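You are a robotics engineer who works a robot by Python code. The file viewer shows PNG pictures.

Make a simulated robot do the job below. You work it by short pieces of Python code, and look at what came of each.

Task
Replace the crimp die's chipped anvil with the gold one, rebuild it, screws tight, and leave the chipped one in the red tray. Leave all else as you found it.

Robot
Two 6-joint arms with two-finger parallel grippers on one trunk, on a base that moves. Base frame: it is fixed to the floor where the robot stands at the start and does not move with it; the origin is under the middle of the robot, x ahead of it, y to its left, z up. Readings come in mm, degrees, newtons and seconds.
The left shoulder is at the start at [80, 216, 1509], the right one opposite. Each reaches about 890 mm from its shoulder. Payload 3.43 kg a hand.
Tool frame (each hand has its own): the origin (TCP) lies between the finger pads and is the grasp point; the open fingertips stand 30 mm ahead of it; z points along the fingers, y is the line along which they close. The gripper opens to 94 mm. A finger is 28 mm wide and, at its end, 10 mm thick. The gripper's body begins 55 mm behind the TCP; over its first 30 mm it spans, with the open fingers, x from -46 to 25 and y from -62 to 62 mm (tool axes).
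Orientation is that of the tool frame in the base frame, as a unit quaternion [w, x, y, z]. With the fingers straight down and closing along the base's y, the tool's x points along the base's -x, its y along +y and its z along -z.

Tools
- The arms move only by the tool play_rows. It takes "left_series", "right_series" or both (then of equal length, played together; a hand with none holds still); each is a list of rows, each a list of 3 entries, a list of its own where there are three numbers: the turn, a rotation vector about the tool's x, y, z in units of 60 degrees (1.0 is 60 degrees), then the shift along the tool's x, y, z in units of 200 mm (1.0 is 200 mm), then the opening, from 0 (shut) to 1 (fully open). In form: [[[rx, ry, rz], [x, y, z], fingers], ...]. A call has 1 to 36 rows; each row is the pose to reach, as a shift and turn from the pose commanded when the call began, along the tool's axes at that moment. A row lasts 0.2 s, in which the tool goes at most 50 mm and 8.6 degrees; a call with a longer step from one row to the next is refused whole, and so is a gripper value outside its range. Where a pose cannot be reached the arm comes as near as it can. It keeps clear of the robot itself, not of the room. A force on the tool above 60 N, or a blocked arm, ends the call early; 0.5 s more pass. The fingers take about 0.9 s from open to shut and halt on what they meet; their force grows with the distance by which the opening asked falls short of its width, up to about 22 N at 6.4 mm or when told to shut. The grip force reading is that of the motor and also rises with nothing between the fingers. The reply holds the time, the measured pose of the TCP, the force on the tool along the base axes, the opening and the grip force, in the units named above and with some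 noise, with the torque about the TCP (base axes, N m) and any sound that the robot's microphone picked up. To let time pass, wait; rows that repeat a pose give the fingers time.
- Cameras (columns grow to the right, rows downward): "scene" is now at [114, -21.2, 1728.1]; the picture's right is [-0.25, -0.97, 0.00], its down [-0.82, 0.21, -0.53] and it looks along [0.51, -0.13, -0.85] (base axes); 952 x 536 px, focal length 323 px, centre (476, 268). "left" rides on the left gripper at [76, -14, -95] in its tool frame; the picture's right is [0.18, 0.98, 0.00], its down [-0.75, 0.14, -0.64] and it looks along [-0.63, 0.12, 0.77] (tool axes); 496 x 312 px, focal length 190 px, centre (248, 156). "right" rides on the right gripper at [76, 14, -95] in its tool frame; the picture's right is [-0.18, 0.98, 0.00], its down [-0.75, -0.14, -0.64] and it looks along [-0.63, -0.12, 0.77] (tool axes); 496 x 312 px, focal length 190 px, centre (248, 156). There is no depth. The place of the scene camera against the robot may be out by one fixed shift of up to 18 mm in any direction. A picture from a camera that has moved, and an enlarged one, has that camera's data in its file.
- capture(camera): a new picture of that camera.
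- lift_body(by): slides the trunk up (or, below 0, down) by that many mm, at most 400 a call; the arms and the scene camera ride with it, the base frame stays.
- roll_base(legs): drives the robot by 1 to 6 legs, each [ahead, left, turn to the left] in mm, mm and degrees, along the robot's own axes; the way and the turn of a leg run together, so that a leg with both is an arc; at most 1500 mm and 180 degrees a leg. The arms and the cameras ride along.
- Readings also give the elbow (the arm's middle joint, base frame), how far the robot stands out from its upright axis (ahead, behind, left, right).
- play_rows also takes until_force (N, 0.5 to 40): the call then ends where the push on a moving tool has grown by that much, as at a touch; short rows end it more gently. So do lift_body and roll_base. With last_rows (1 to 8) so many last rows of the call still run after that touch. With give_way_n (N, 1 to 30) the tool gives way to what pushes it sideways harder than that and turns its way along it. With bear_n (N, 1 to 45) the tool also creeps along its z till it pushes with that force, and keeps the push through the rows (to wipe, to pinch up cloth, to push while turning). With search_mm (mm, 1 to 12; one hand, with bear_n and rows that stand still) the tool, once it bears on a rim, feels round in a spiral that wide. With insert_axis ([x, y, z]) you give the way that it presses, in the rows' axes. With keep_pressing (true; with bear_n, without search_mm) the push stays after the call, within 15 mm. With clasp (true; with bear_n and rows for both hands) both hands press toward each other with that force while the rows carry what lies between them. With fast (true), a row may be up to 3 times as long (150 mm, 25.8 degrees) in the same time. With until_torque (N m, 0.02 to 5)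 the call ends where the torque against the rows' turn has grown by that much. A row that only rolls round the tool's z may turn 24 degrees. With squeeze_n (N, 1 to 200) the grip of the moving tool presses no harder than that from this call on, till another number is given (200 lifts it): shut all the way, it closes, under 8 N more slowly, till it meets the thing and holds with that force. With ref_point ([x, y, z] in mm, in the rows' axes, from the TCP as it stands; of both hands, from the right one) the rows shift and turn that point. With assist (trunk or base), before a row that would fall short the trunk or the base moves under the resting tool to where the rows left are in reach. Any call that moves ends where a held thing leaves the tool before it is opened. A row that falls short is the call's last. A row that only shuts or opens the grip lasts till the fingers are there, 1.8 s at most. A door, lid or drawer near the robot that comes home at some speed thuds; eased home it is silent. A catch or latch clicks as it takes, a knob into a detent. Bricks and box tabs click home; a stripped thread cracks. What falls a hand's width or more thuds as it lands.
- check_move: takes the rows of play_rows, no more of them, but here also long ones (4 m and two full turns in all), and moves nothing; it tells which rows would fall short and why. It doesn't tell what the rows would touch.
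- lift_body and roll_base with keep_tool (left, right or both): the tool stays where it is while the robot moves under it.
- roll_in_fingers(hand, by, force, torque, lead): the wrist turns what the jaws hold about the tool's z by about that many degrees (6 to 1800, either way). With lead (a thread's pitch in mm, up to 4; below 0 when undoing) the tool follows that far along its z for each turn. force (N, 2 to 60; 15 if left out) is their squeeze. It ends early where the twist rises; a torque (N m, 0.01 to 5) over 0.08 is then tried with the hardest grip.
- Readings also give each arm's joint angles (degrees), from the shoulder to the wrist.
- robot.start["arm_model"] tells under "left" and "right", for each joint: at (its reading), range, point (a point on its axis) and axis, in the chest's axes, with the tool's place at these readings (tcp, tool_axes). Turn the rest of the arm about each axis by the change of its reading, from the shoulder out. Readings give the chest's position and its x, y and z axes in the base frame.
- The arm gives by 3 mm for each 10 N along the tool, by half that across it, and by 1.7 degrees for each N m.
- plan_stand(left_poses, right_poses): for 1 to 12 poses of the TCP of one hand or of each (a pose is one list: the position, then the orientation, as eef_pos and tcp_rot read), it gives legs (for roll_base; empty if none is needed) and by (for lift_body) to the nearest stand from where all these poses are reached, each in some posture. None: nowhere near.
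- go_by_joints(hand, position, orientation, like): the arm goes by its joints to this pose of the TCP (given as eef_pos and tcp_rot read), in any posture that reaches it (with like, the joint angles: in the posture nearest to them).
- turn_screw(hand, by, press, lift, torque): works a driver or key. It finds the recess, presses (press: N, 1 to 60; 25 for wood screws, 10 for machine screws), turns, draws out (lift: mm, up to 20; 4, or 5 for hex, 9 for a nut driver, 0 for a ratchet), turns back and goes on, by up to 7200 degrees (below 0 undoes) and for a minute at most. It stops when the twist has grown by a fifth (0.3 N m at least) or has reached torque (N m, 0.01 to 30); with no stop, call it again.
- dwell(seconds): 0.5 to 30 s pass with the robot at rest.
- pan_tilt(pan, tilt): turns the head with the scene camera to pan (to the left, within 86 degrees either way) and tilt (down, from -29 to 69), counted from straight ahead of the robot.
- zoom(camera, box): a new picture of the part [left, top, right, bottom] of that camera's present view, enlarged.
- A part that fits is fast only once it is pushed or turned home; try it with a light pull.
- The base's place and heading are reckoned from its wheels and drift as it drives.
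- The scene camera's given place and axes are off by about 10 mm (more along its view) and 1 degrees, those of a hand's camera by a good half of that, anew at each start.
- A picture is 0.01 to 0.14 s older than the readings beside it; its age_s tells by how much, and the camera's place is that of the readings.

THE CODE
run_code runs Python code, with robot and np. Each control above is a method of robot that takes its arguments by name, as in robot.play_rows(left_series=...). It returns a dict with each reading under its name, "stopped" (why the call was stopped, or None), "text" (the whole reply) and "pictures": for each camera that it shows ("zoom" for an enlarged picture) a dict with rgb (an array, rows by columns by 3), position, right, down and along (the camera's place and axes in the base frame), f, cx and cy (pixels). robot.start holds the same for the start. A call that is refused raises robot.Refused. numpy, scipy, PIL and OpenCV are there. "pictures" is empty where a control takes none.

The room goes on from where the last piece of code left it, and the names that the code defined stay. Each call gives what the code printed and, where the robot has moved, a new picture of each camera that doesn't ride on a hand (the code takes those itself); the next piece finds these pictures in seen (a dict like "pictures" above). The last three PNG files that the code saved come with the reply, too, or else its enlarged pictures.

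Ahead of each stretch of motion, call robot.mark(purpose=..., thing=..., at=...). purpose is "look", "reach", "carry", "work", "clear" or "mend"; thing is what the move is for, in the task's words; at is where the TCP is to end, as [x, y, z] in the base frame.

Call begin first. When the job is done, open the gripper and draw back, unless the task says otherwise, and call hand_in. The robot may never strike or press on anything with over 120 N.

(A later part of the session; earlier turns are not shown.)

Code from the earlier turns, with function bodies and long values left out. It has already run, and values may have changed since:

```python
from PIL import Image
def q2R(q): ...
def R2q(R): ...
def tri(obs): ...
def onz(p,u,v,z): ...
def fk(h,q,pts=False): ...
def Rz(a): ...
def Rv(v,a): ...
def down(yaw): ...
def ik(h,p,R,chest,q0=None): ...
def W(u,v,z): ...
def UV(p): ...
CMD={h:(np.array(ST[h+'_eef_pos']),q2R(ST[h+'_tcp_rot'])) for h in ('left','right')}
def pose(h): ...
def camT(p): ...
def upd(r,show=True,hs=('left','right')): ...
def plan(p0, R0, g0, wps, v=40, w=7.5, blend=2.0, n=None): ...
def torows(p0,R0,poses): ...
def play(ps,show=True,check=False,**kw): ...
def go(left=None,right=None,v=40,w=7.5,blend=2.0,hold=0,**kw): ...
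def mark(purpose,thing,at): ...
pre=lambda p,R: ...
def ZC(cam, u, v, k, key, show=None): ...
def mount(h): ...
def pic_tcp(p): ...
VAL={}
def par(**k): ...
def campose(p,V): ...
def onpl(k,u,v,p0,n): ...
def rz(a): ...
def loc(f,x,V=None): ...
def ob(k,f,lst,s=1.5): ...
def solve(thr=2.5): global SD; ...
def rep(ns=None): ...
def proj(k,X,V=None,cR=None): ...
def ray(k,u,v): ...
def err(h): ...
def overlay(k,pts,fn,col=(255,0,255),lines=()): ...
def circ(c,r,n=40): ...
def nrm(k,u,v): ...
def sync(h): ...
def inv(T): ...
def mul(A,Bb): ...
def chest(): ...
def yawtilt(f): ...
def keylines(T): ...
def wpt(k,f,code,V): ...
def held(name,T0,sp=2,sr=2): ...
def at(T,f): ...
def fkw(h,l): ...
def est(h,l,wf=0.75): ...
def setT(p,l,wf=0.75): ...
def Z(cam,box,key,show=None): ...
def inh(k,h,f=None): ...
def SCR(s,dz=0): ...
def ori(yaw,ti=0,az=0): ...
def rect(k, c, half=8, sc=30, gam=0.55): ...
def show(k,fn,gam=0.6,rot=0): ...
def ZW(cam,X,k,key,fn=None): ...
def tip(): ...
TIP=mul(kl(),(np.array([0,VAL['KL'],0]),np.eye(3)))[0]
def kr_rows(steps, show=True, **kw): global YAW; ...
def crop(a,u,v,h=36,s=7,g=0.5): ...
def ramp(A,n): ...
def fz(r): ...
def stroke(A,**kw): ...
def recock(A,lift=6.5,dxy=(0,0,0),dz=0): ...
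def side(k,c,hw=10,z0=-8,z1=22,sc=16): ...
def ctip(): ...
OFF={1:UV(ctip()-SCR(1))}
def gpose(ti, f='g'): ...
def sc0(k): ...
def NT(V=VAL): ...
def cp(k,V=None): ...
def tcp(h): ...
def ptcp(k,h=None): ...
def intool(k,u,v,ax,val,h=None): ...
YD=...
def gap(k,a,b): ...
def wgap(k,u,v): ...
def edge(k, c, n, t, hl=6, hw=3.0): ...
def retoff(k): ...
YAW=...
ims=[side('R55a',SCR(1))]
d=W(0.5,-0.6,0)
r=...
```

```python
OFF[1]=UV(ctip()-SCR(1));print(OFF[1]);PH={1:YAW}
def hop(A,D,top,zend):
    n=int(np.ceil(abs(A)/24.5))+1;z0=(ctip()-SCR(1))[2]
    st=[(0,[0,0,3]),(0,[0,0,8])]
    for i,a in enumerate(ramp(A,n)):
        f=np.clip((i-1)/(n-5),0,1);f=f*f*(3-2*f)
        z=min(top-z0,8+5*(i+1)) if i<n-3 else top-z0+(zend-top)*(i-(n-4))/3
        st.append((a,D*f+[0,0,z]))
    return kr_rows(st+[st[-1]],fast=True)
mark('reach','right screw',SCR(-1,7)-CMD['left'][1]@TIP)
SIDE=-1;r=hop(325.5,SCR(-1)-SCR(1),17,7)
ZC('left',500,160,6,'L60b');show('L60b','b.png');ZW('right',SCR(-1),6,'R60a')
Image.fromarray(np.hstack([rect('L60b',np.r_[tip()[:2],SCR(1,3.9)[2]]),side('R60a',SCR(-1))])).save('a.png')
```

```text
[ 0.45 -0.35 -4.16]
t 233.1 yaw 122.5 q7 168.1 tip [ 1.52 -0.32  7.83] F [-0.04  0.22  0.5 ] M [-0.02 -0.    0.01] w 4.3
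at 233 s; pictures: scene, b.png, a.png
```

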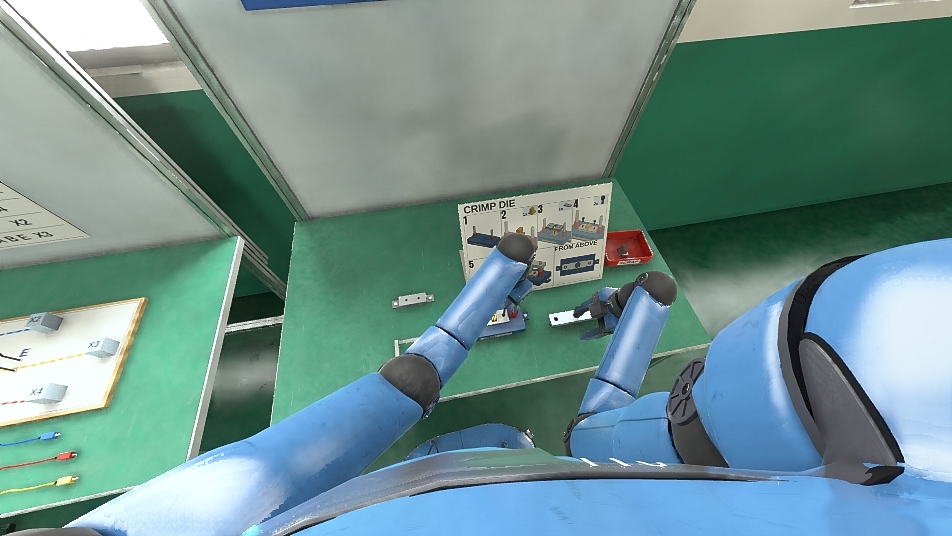

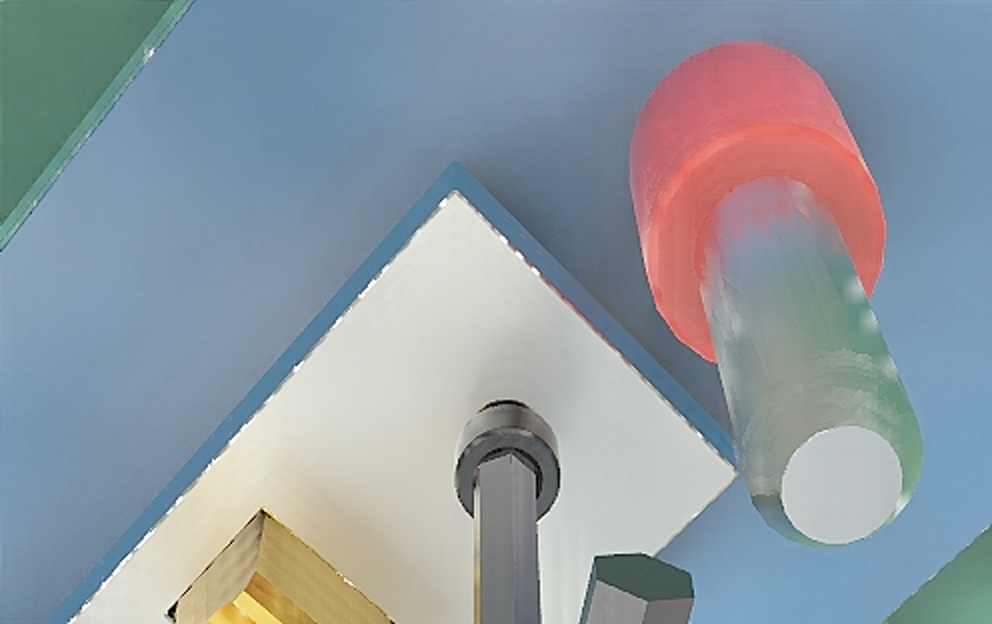

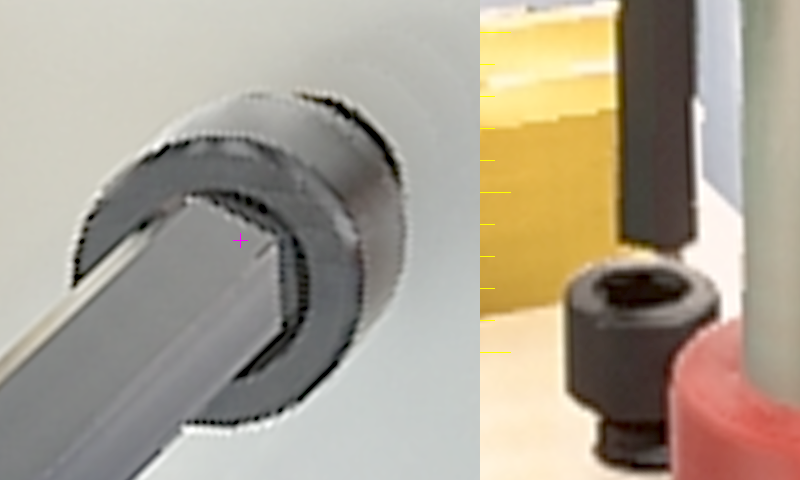

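```python
d=W(-0.75,0.4,0)
mark('work','right screw',SCR(-1,0.5)-CMD['left'][1]@TIP)
r=kr_rows([(0,d+[0,0,-z]) for z in(0.5,3,5.5,8)])
ims=[side('R60a',SCR(-1))]
if fz(r)<7 and (tip()-SCR(1))[2]<1.9:
    r=stroke(-302,until_torque=0.15)
    ZW('right',SCR(-1),6,'R61a');ims.append(side('R61a',SCR(-1)))
Image.fromarray(np.hstack(ims)).save('a.png')
ZC('left',500,160,6,'L61b');show('L61b','b.png')
```

```text
t 234.1 yaw 122.5 q7 168.2 tip [0.11 0.76 0.29] F [1.29 0.12 1.1 ] M [ 0.02 -0.05  0.  ] w 4.3  
t 237.3 yaw -179.5 q7 -133.5 tip [0.65 0.1  0.46] F [-0.04  0.54  2.4 ] M [ 0.12 -0.07 -0.01] w 4.3
at 237 s; pictures: scene, a.png, b.png
```

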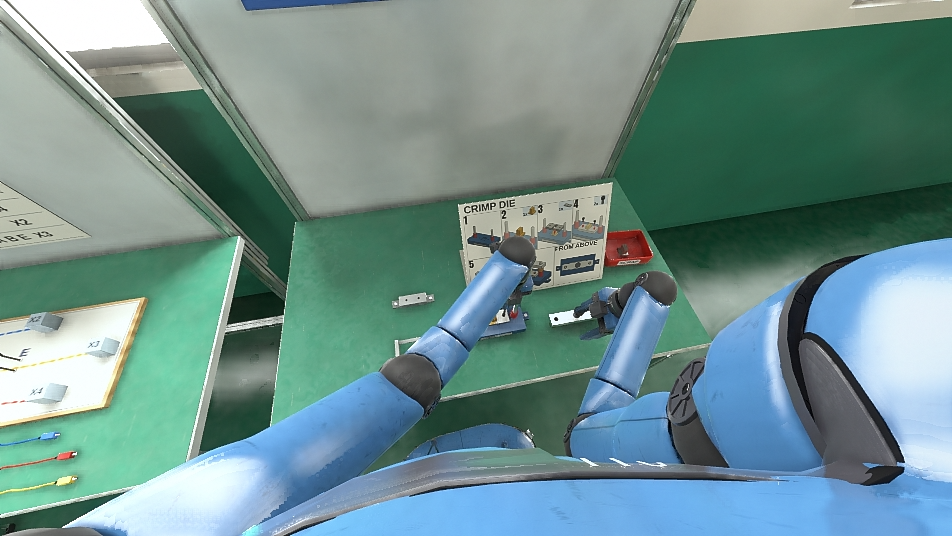

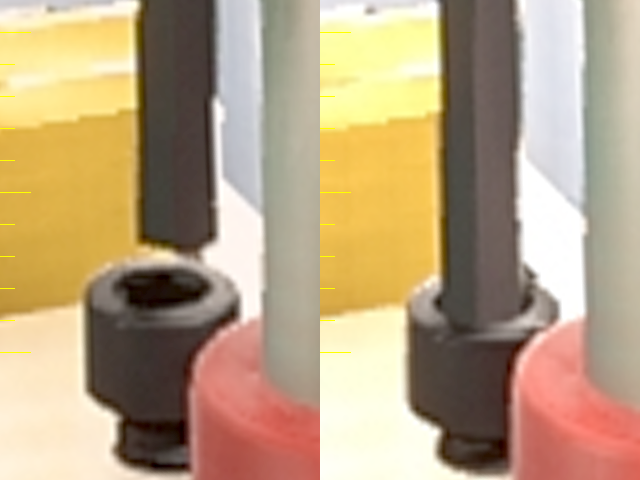

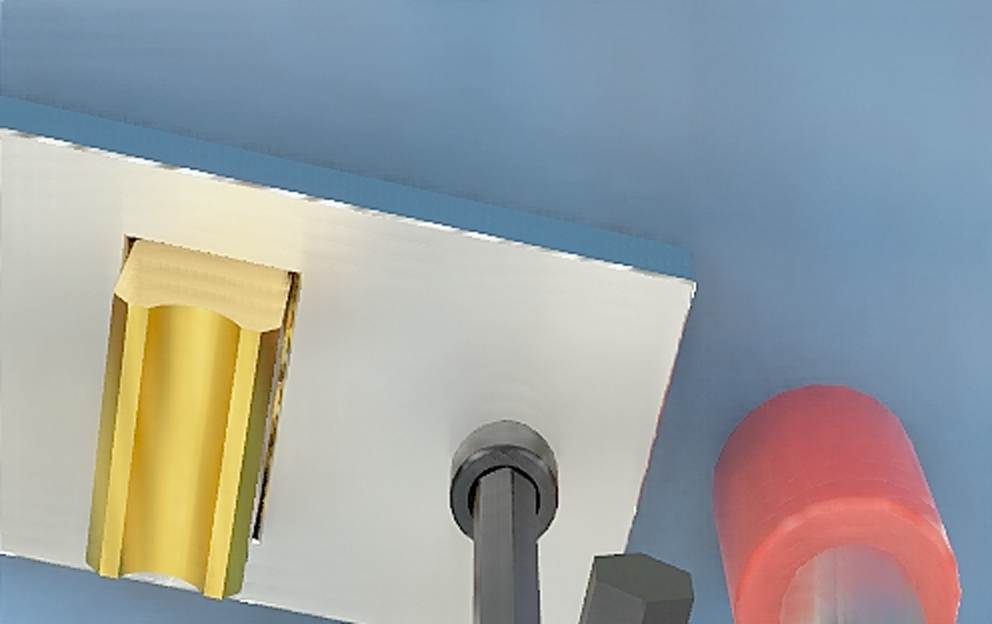

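```python
ok=True
for i in range(3):
    r=recock(302,dz=-0.3*(i==0))
    if fz(r)>7: print('not seated');ok=False;break
    r=stroke(-302,until_torque=0.15)
    ZW('right',SCR(-1),6,'R62a');ims.append(side('R62a',SCR(-1)))
    if r['stopped'] or fz(r)>9: ok=False;break
if ok:
    r=recock(302)
    if fz(r)<7:
        r=kr_rows([(-a,[0,0,-a/360-0.5]) for a in np.arange(1,37)*9.],until_torque=0.15)
        print(r['text'][-400:])
        ZW('right',SCR(-1),6,'R63a');ims.append(side('R63a',SCR(-1)))
Image.fromarray(np.hstack(ims[-5:])).save('a.png')
ZC('left',500,160,6,'L63b');show('L63b','b.png')
```

```text
t 241.4 yaw 122.5 q7 168.4 tip [ 0.56  0.12 -0.04] F [0.85 0.37 3.5 ] M [ 0.04 -0.05 -0.02] w 4.3  
t 244.6 yaw -179.5 q7 -133.7 tip [-0.4   0.44 -1.24] F [0.41 1.65 3.7 ] M [ 0.04 -0.07  0.02] w 4.3  
t 248.6 yaw 122.5 q7 168.5 tip [ 0.6  -0.23 -0.89] F [ 0.73 -0.02  3.3 ] M [ 0.04 -0.08  0.02] w 4.3  
t 251.8 yaw -179.5 q7 -133.7 tip [ 0.12  0.07 -1.55] F [-0.15 -0.16  1.1 ] M [-0.01  0.    0.04] w 4.3  
t 255.6 yaw 122.5 q7 168.4 tip [ 0.08  0.28 -2.32] F [ 1.08 -0.23  0.  ] M [-0.02 -0.09  0.01] w 4.3  
t 258.8 yaw -179.5 q7 -133.6 tip [-0.05  0.24 -2.59] F [0.61 1.28 2.1 ] M [ 0.06 -0.06  0.02] w 4.3  
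t 262.5 yaw 122.5 q7 168.2 tip [ 0.38  0.22 -2.72] F [0.81 0.59 2.4 ] M [ 0.01 -0.03  0.01] w 4.3  
t 269.1 yaw -139.8 q7 -94.1 tip [-0.09  0.04 -3.53] F [0. 0. 2.] M [0.04 0.01 0.01] w 4.3 stopped in row 31 (left hand): the torque grew by the amount asked; the commanded pose is  
0]
trunk travel left (down, up): [-840.0, 0.0]
robot x, y, heading: [206.8, -48.3, 19.4]
stands out: [519.0, 361.0, 377.0, 512.0]
chest position: [205.5, -43.1, 1508.4]
chest axes: [[0.9443, 0.3292, -0.0001], [-0.3292, 0.9443, 0.0001], [0.0002, -0.0001, 1.0]]
head pan, tilt: [-14.3, 58.2]
stopped in row 31 (left hand): the torque grew by the amount asked; the commanded pose is now the measured one
at 269 s; pictures: scene, a.png, b.png
```

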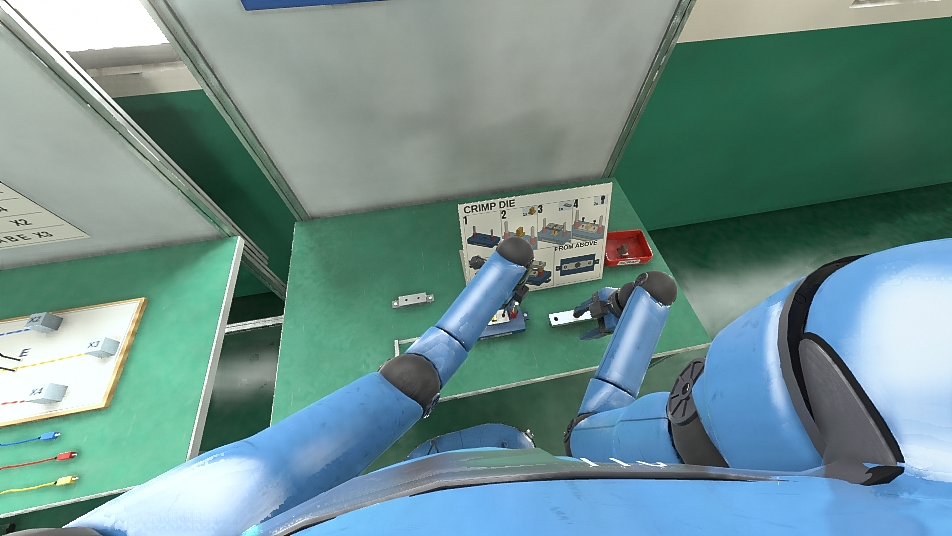

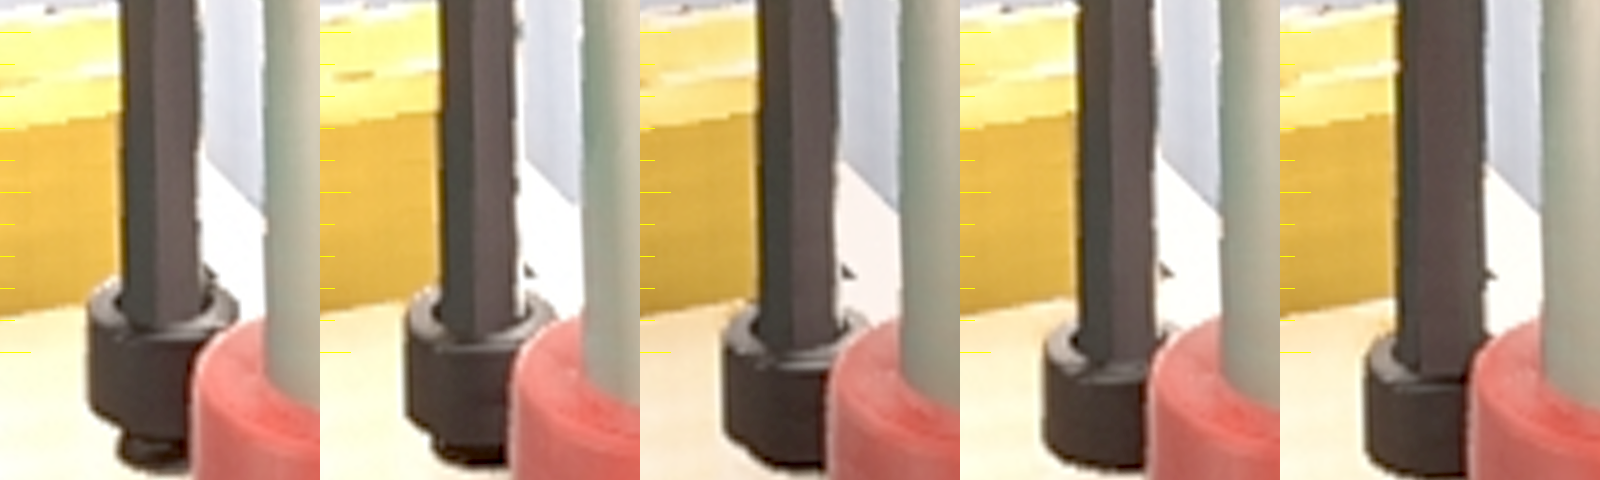

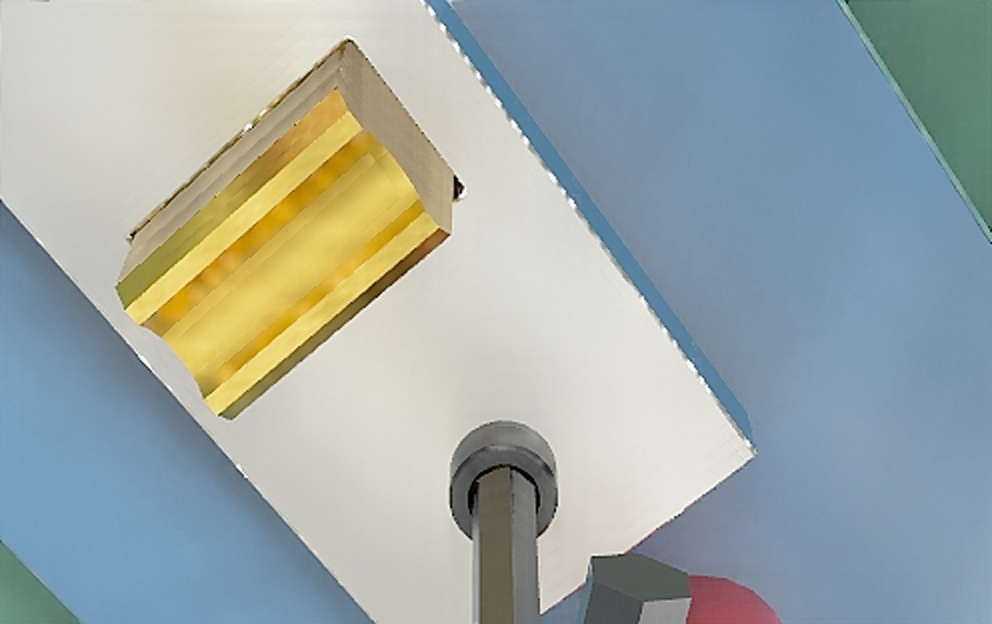

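```python
CMD['left']=(tip()-CMD['left'][1]@TIP,CMD['left'][1])
for i in range(6):
    r=kr_rows([(-2.5,[0,0,-0.6*(i==0)]),(-5,[0,0,-1.0*(i==0)])])
    if abs(r['left_moment'][2])>0.4 or r['left_grip_width']>5.5 or r['stopped']: break
ZC('left',500,170,4,'L64');show('L64','b.png')
```

```text
t 269.7 yaw -144.8 q7 -98.9 tip [-0.13  0.07 -3.61] F [-0.71  0.74  2.6 ] M [ 0.01 -0.    0.11] w 4.3  
t 270.4 yaw -149.8 q7 -103.5 tip [-0.26  0.38 -3.94] F [-0.28  1.13  2.8 ] M [-0.01  0.    0.27] w 4.4  
t 271.2 yaw -154.8 q7 -108.8 tip [ 0.4  -0.28 -3.4 ] F [-0.32  1.67  3.1 ] M [-0.04 -0.05  0.33] w 4.5  
t 271.8 yaw -159.8 q7 -113.5 tip [ 0.28 -0.19 -3.35] F [-0.15 -0.16  3.2 ] M [-0.03 -0.13  0.36] w 4.6  
t 272.5 yaw -164.8 q7 -118.2 tip [ 0.5   0.61 -3.65] F [0.13 1.11 3.3 ] M [-0.06 -0.11  0.38] w 5.1  
t 273.1 yaw -169.8 q7 -123.0 tip [ 0.22  0.13 -3.9 ] F [0.26 2.54 3.1 ] M [-0.11 -0.13  0.35] w 5.8
at 273 s; pictures: scene, b.png
```

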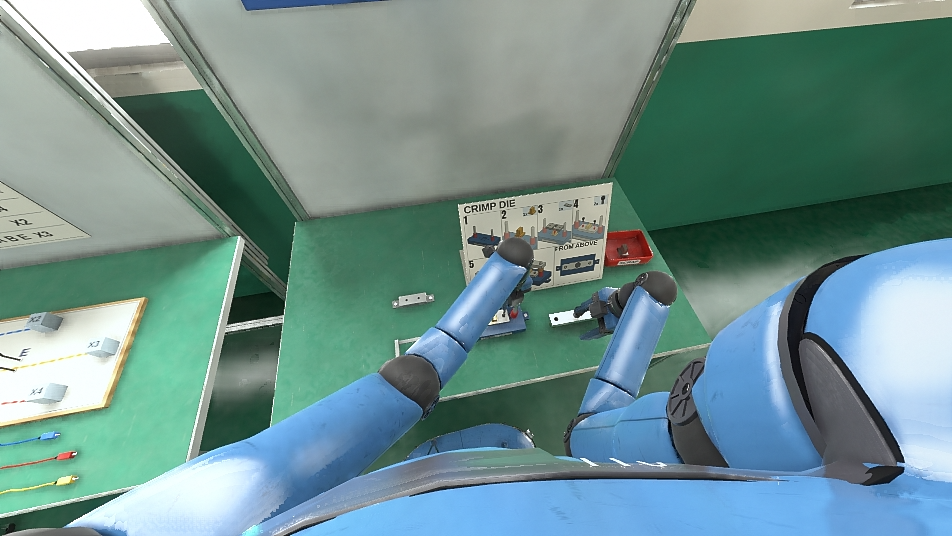

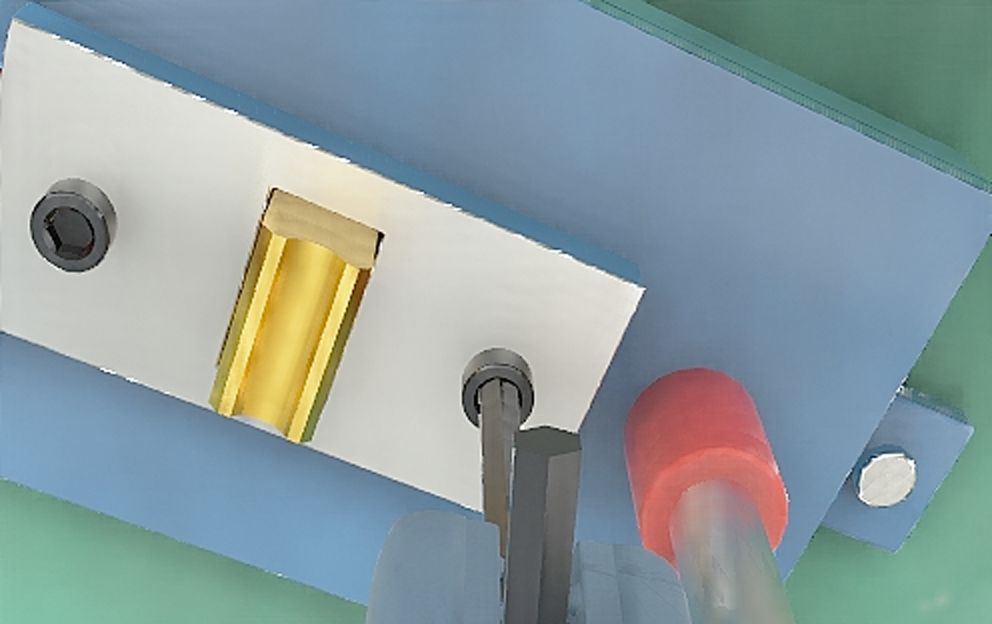

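```python
r=kr_rows([(3.5,[0,0,0]),(7,[0,0,0])])
for i in range(5):
    if r['left_moment'][2]<0.07: break
    r=kr_rows([(3.5,[0,0,0])])
ZC('left',500,170,4,'L65');show('L65','b.png')
```

```text
t 273.8 yaw -162.8 q7 -116.8 tip [-0.37  0.03 -3.66] F [-0.22 -0.04  3.3 ] M [-0.06 -0.    0.16] w 4.5  
t 274.4 yaw -159.3 q7 -113.8 tip [-0.42  0.48 -4.09] F [0.52 0.99 3.3 ] M [ 0.05 -0.01 -0.01] w 4.6
at 274 s; pictures: scene, b.png
```

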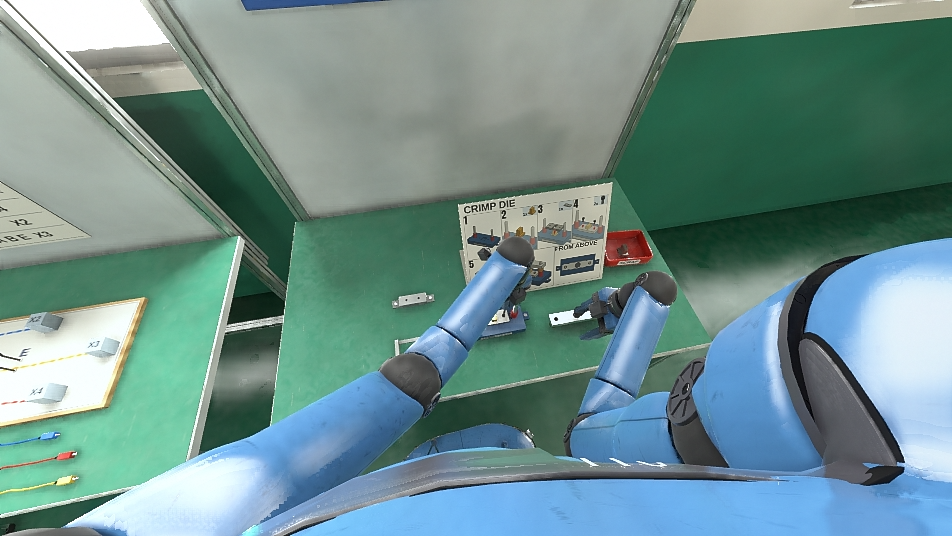

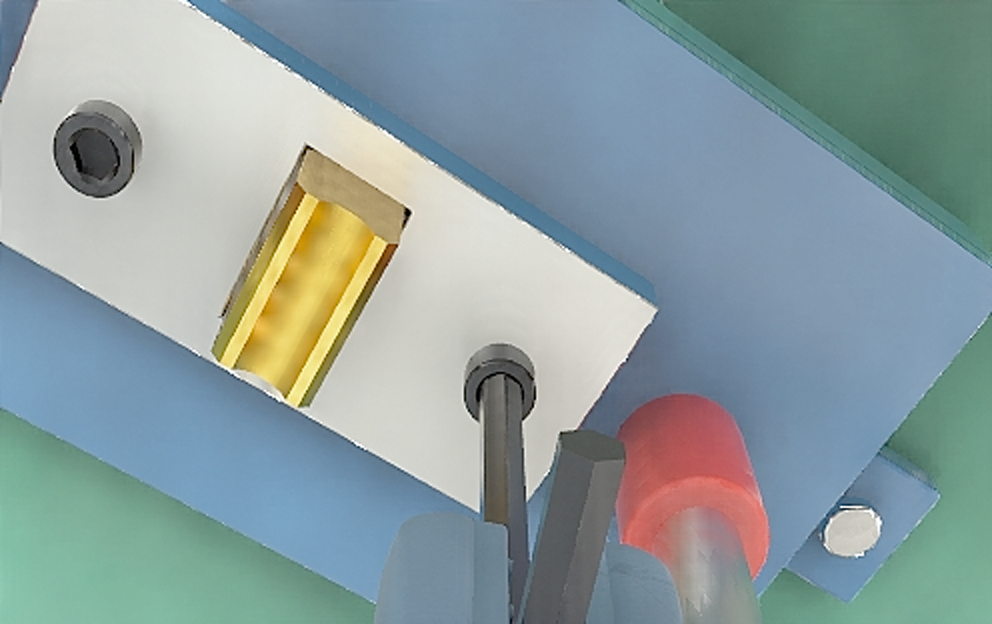

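```python
UPR=CMD['left'];T0=ctip()
def lean(a): R=UPR[1]@Rv([0,1,0],-a);return T0-R@TIP,R
print(UPR[1].T@(lean(3)[0]-UPR[0]))
mark('work','hex key',lean(4)[0])
for a in (3,4.5,6,7.5):
    r=go(left=[(*lean(a),None)],w=1.6,blend=0,hold=0,show=False)
    R=tcp('left')[1];F=R.T@r['left_contact_force'];M=R.T@r['left_moment'];Mt=M-np.cross(TIP,F)
    print(a,'F',F,'M',M,'M at tip',Mt,r['left_grip_width'],r['stopped'])
    if Mt[1]>0.12 or r['stopped']: break
LEAN=a
ZC('left',500,170,4,'L66');show('L66','b.png');ZW('right',SCR(-1),6,'R66a');show('R66a','c.png',0.8,2)
```

```text
[ 5.24 -0.    0.17]
3 F [-2.06  0.14 -1.49] M [ 0.02  0.07 -0.15] M at tip [ 12.78 207.85   1.15] 4.6 None
at 275 s; pictures: scene, b.png, c.png
```

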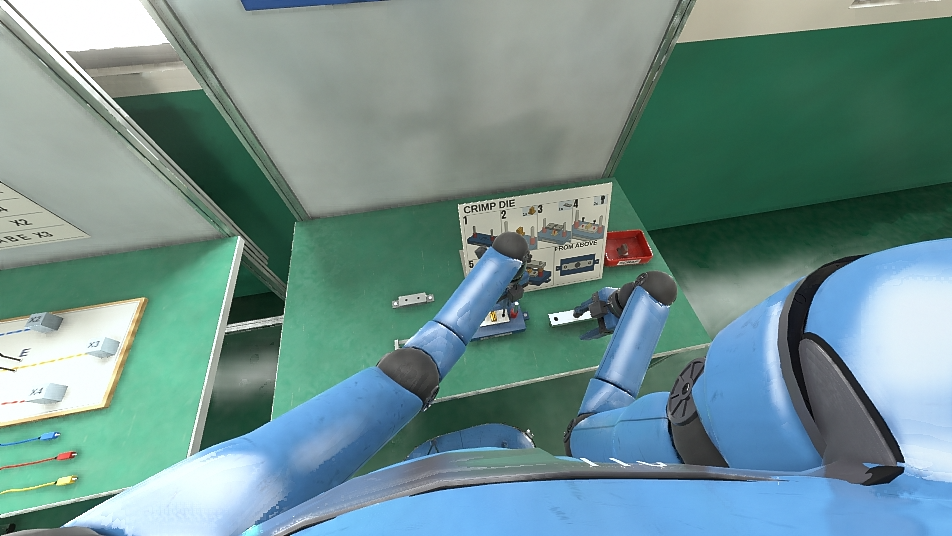

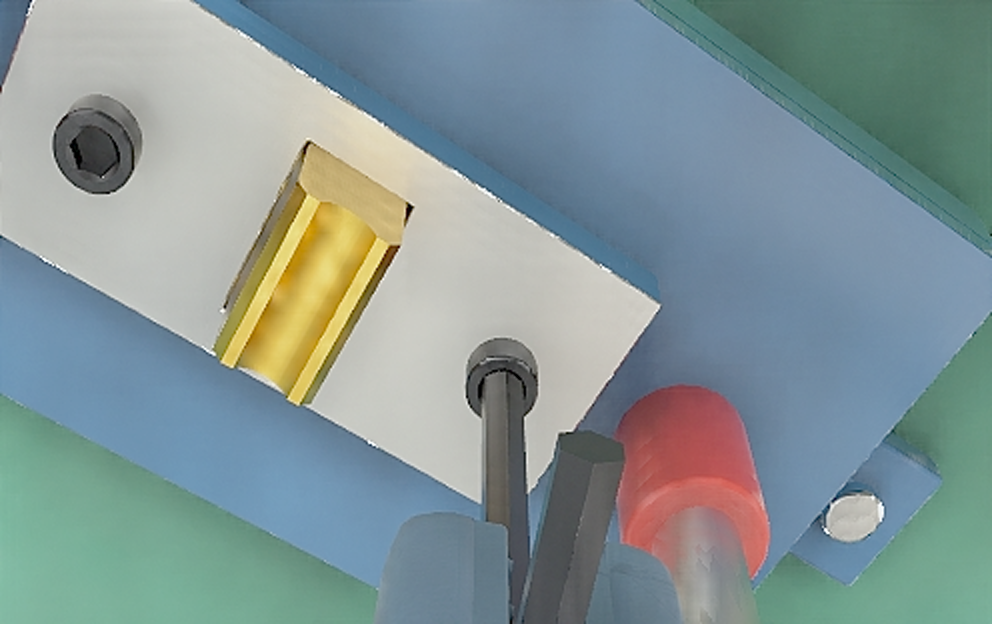

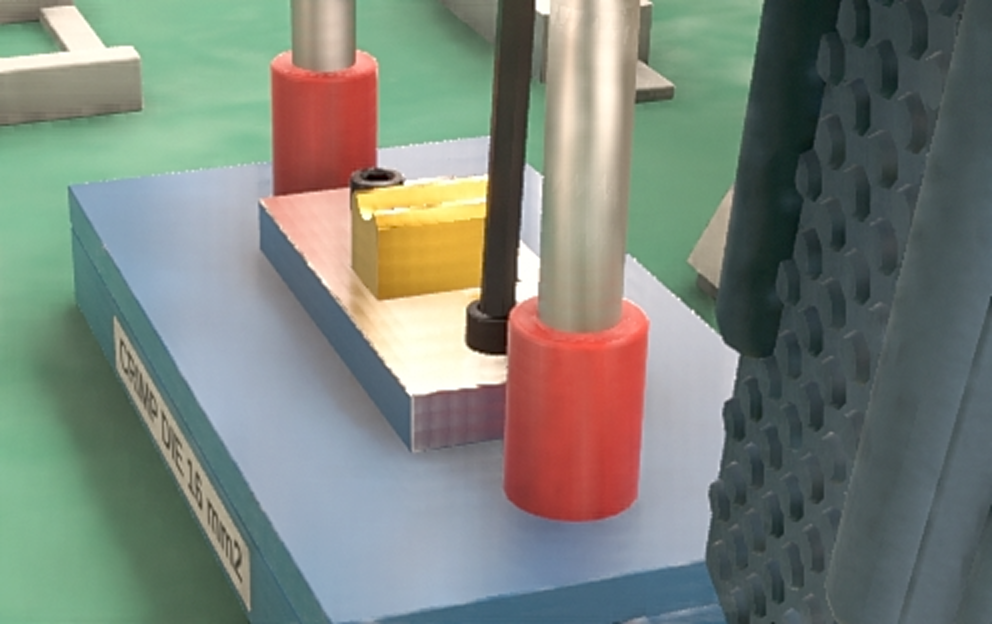

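```python
p,R=lean(1.6);p=p+[0,0,1.2]
mark('reach','hex key',p+R[:,0]*9.3)
r=go(left=[(p,R,None)],w=1.6,blend=0,show=False)
r=go(left=[(None,None,0.135)],blend=0,show=False)
r=go(left=[(p+R[:,0]*9.3,None,None)],v=5,blend=0,hold=1)
ZC('left',500,170,4,'L67');show('L67','b.png');ZW('right',SCR(-1,25),6,'R67a');show('R67a','c.png',0.8,0)
```

```text
t 277.0 stopped: None {"left joints allow a turn about the tool's z of": [50.0, -280.0]}
  left uv [ 644.97 -274.18  986.4 ] F [ 0.14 -0.57 -0.1 ] M [-0.    0.02  0.02] w 12.4 gf 0.1 q [-46.7, 34.5, 0.0, 55.3, 1.5, -90.4, -115.3]
at 277 s; pictures: scene, b.png, c.png
```

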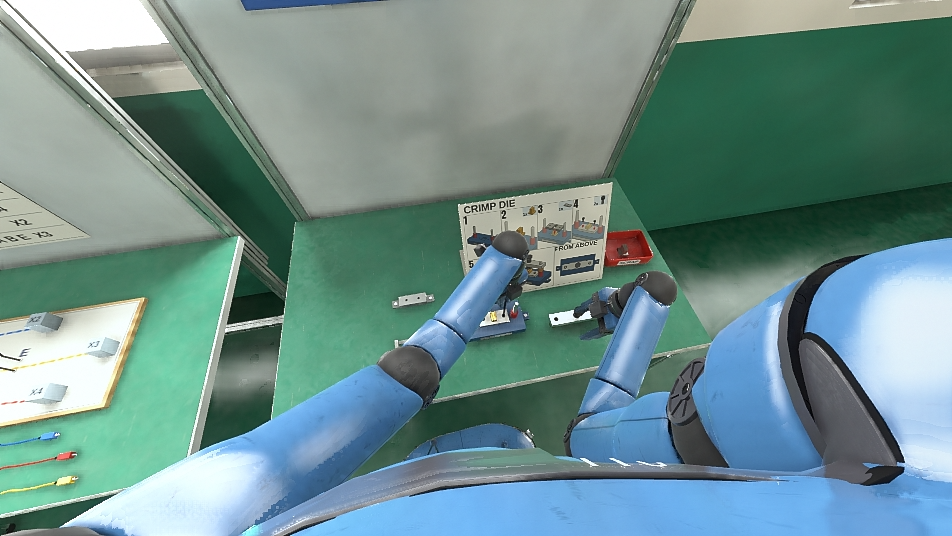

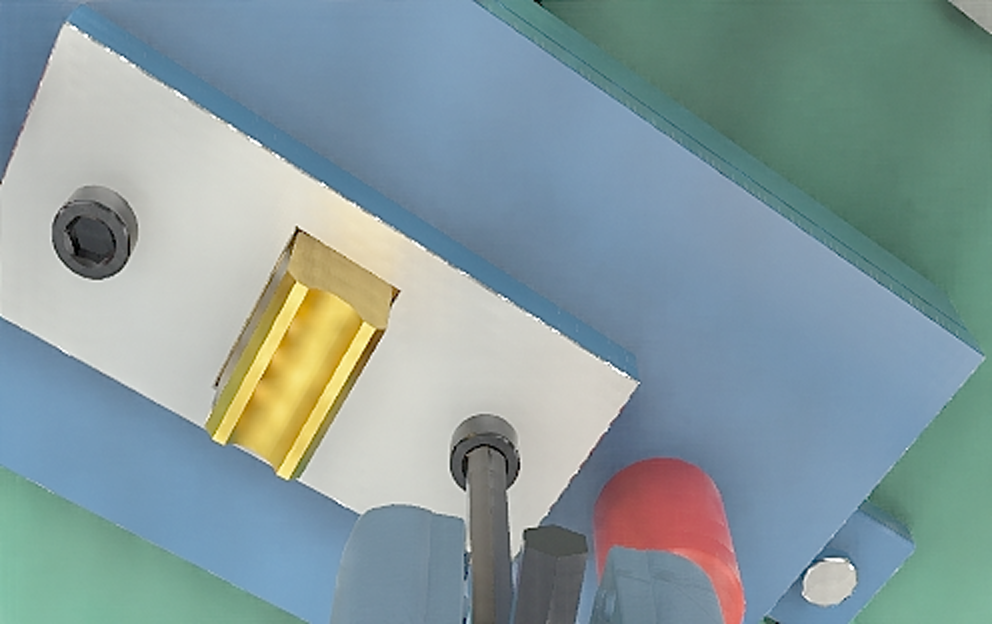

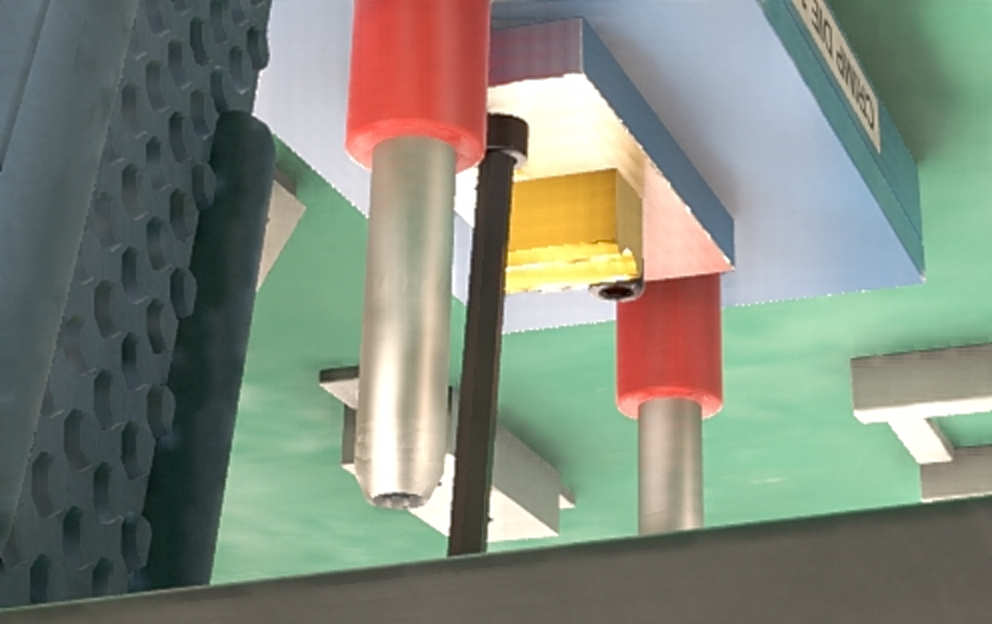

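```python
T=ptcp('L67');hd=T[1].T@(onz('L67',485,461,SCR(-1)[2])-T[0]);print('head top in tool',hd)
zs=hd[2]+3.4-VAL['KL'];s=intool('L67',555,541,2,zs);print('short tip',s,'bend x',s[0]-VAL['KS'],'ref before',intool('L65',592,446,2,7.5),(lambda T:T[1].T@(onz('L65',500,388,SCR(-1)[2])-T[0]))(ptcp('L65')))
print('lean rel. to tool',np.degrees((s[0]-VAL['KS']-hd[0])/90))
bx=s[0]-VAL['KS']
if -11.8<bx<-8:
    r=go(left=[(None,None,0)],blend=0)
    ZC('left',500,170,4,'L68');show('L68','b.png')
```

```text
head top in tool [-10.29  -0.84  96.67]
short tip [23.79 -1.53  7.32] bend x -9.267307496292737 ref before [31.92 -0.47  7.5 ] [ 0.42 -0.87 96.14]
lean rel. to tool 0.6540280837488911
t 277.8 stopped: None {'left_mean force': [-0.11, -0.05, 0.71], 'right_mean force': [0.04, 0.01, -0.22], "left joints allow a turn about the tool's z of": [50.0, -280.0]}
  left uv [ 644.07 -275.37  987.4 ] F [-0.38  0.12  1.3 ] M [-0.02 -0.03  0.03] w 4.5 gf 22.1 q [-46.7, 34.6, 0.0, 55.2, 1.4, -90.5, -115.1]
at 278 s; pictures: scene, b.png
```

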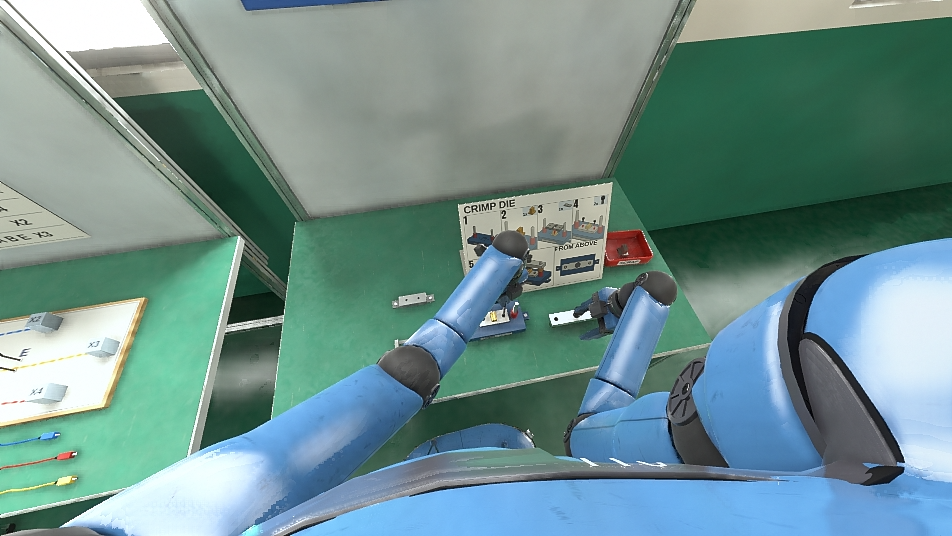

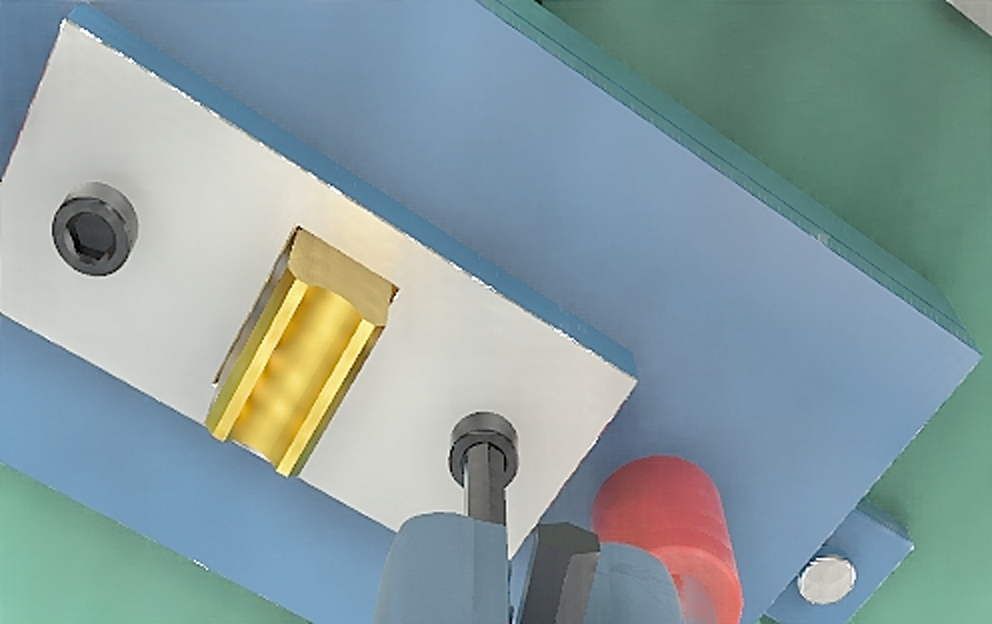

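```python
T=ptcp('L68');hd=T[1].T@(onz('L68',484,458,SCR(-1)[2])-T[0]);print(hd)
TIP=np.array([hd[0]-0.3,hd[1]+0.2,100.2]);t=ctip();R=UPR[1]
mark('work','right screw',t-R@TIP)
r=go(left=[(t-[0,0,0.9]-R@TIP,R,None)],w=1.0,blend=0,show=False)
r=kr_rows([(-a,[0,0,0]) for a in(3,7,11,15,18,20)])
for i in range(4):
    if abs(r['left_moment'][2])>0.53 or r['left_grip_width']>5.7 or r['stopped']: break
    r=kr_rows([(-2.5,[0,0,0]),(-5,[0,0,0])])
ZC('left',500,170,4,'L69');show('L69','b.png')
```

```text
[-10.18  -1.    97.33]
t 280.1 yaw -179.3 q7 -133.1 tip [ 0.16 -0.24 -2.24] F [0.13 1.11 3.5 ] M [-0.08 -0.07  0.56] w 5.1
at 280 s; pictures: scene, b.png
```

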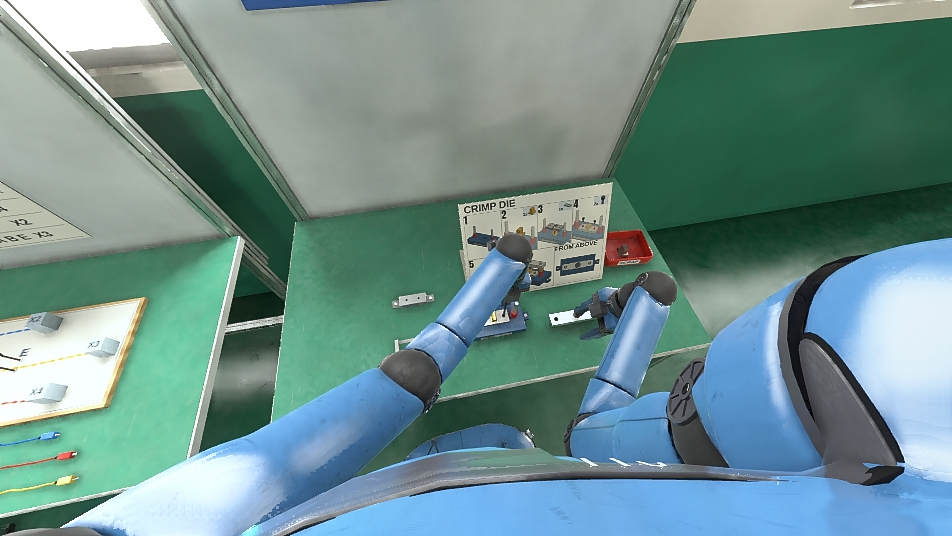

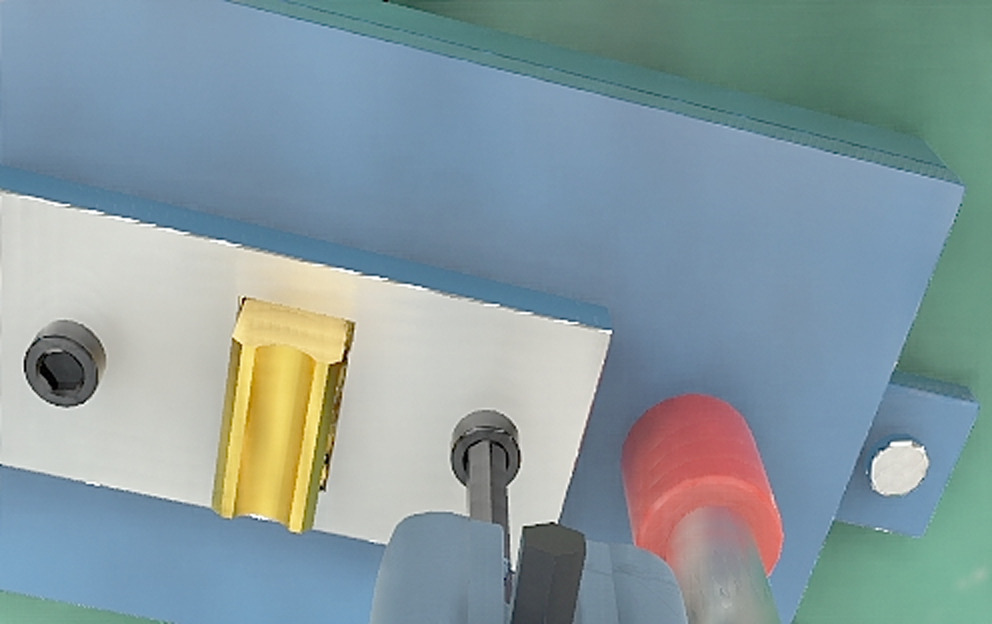

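```python
r=kr_rows([(3.5,[0,0,0]),(7,[0,0,0])])
if r['left_moment'][2]>0.09: r=kr_rows([(2,[0,0,0])])
print(UV(ctip()-SCR(-1)))
if abs(r['left_moment'][2])<0.12:
    mark('reach','left screw',SCR(1,4)-down(YD+99)@TIP)
    D=SCR(1)-ctip();D[2]=0
    SIDE=1;r=hop(99-YAW,D,19,5.2)
    ZC('left',500,185,6,'L70b');show('L70b','b.png');ZW('right',SCR(1),6,'R70a');show('R70a','c.png',0.8,2)
    Image.fromarray(np.hstack([rect('L70b',np.r_[tip()[:2],SCR(1,0.6)[2]]),side('R70a',SCR(1))])).save('a.png')
```

```text
t 280.8 yaw -172.3 q7 -127.3 tip [-0.14 -0.03 -2.45] F [0.07 1.24 3.7 ] M [0.   0.   0.03] w 4.4  
[-0.67  0.06 -4.18]
t 284.3 yaw 99.0 q7 141.2 tip [-0.  -0.3  5. ] F [ 0.28 -1.13  0.4 ] M [-0.01  0.    0.01] w 4.4
at 284 s; pictures: scene, b.png, c.png, a.png
```

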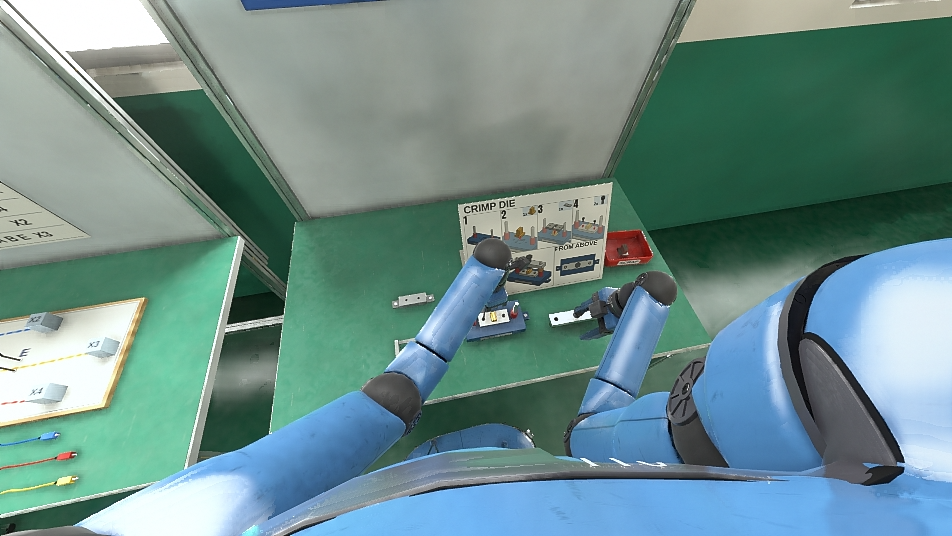

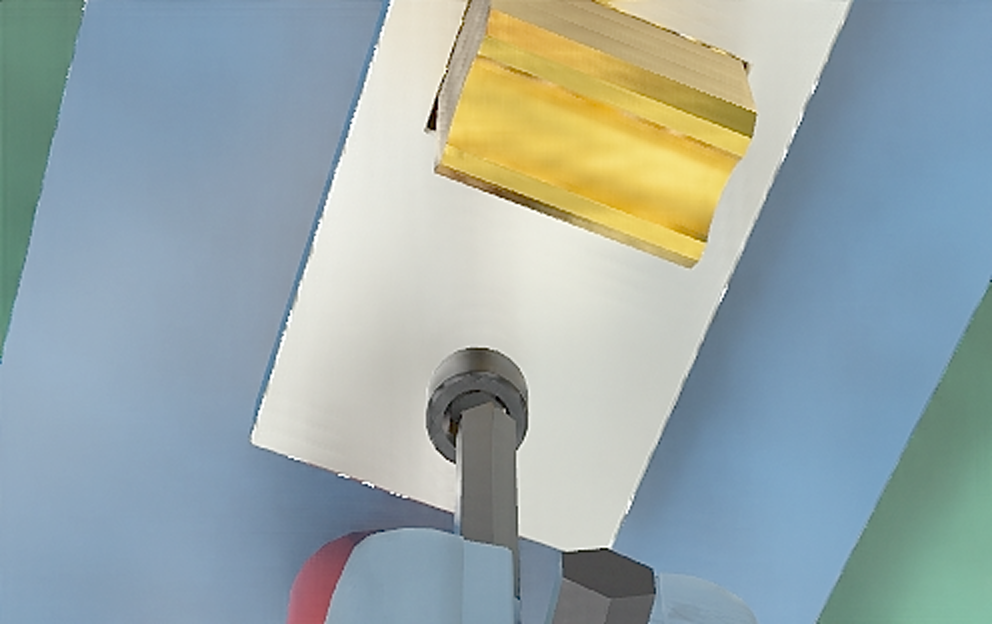

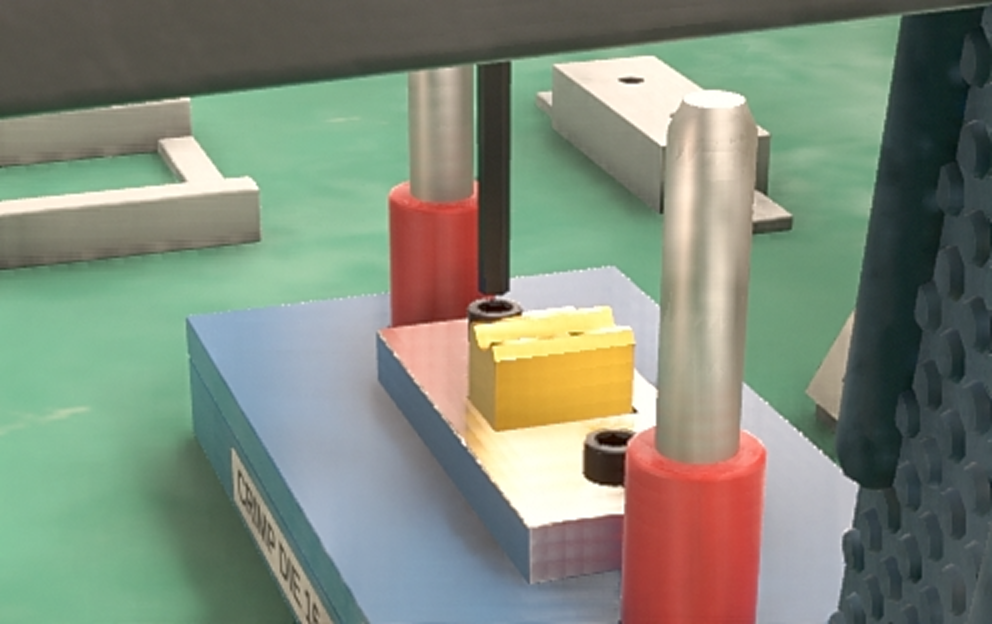

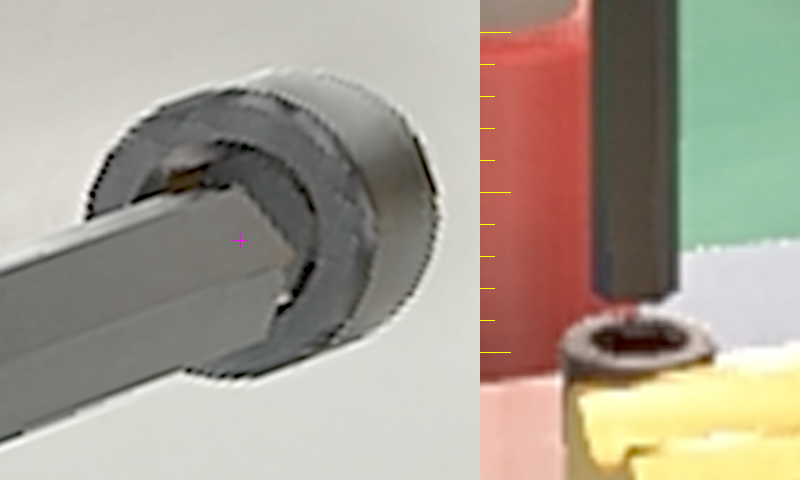

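```python
tv=intool('L70b',491,402,2,100.6)-[2.887,0,0];print('tip in tool',tv,TIP)
T=ptcp('L70b');e=onz('L70b',477,419,SCR(1,0.6)[2])-(T[0]+T[1]@tv);print(UV(e));e[2]=0;d=e*0.6
mark('work','left screw',SCR(1,-3)-CMD['left'][1]@TIP)
r=kr_rows([(0,d+[0,0,-z]) for z in(1.5,4,6.7,9.3)])
if fz(r)<7 and (tip()-SCR(1))[2]<-1.3:
    r=kr_rows([(-a,[0,0,-a/360]) for a in list(np.cumsum([10,20,22,22,22,22,20,16]))+list(154+np.arange(1,19)*8.3)],until_torque=0.2)
    ZW('right',SCR(1),6,'R71a');show('R71a','c.png',0.8,2)
ZC('left',500,170,4,'L71');show('L71','b.png')
```

```text
tip in tool [ -9.98  -0.39 100.6 ] [-10.48  -0.8  100.2 ]
[ 0.56  0.78 -4.  ]
t 285.5 yaw 99.0 q7 141.0 tip [ 0.98  0.05 -2.03] F [-0.34  1.26  5.4 ] M [ 0.14 -0.   -0.01] w 4.4  
Traceback (most recent call last):
  File "code96", line 7, in <module>
    r=kr_rows([(-a,[0,0,-a/360]) for a in list(np.cumsum([10,20,22,22,22,22,20,16]))+list(154+np.arange(1,19)*8.3)],until_torque=0.2)
  File "code47", line 8, in kr_rows
    r=robot.play_rows(left_series=rows,ref_point=TIP.tolist(),**kw);upd(r,False)
Refused: row 2 steps farther than a row can; nothing moved
at 285 s; pictures: scene
```

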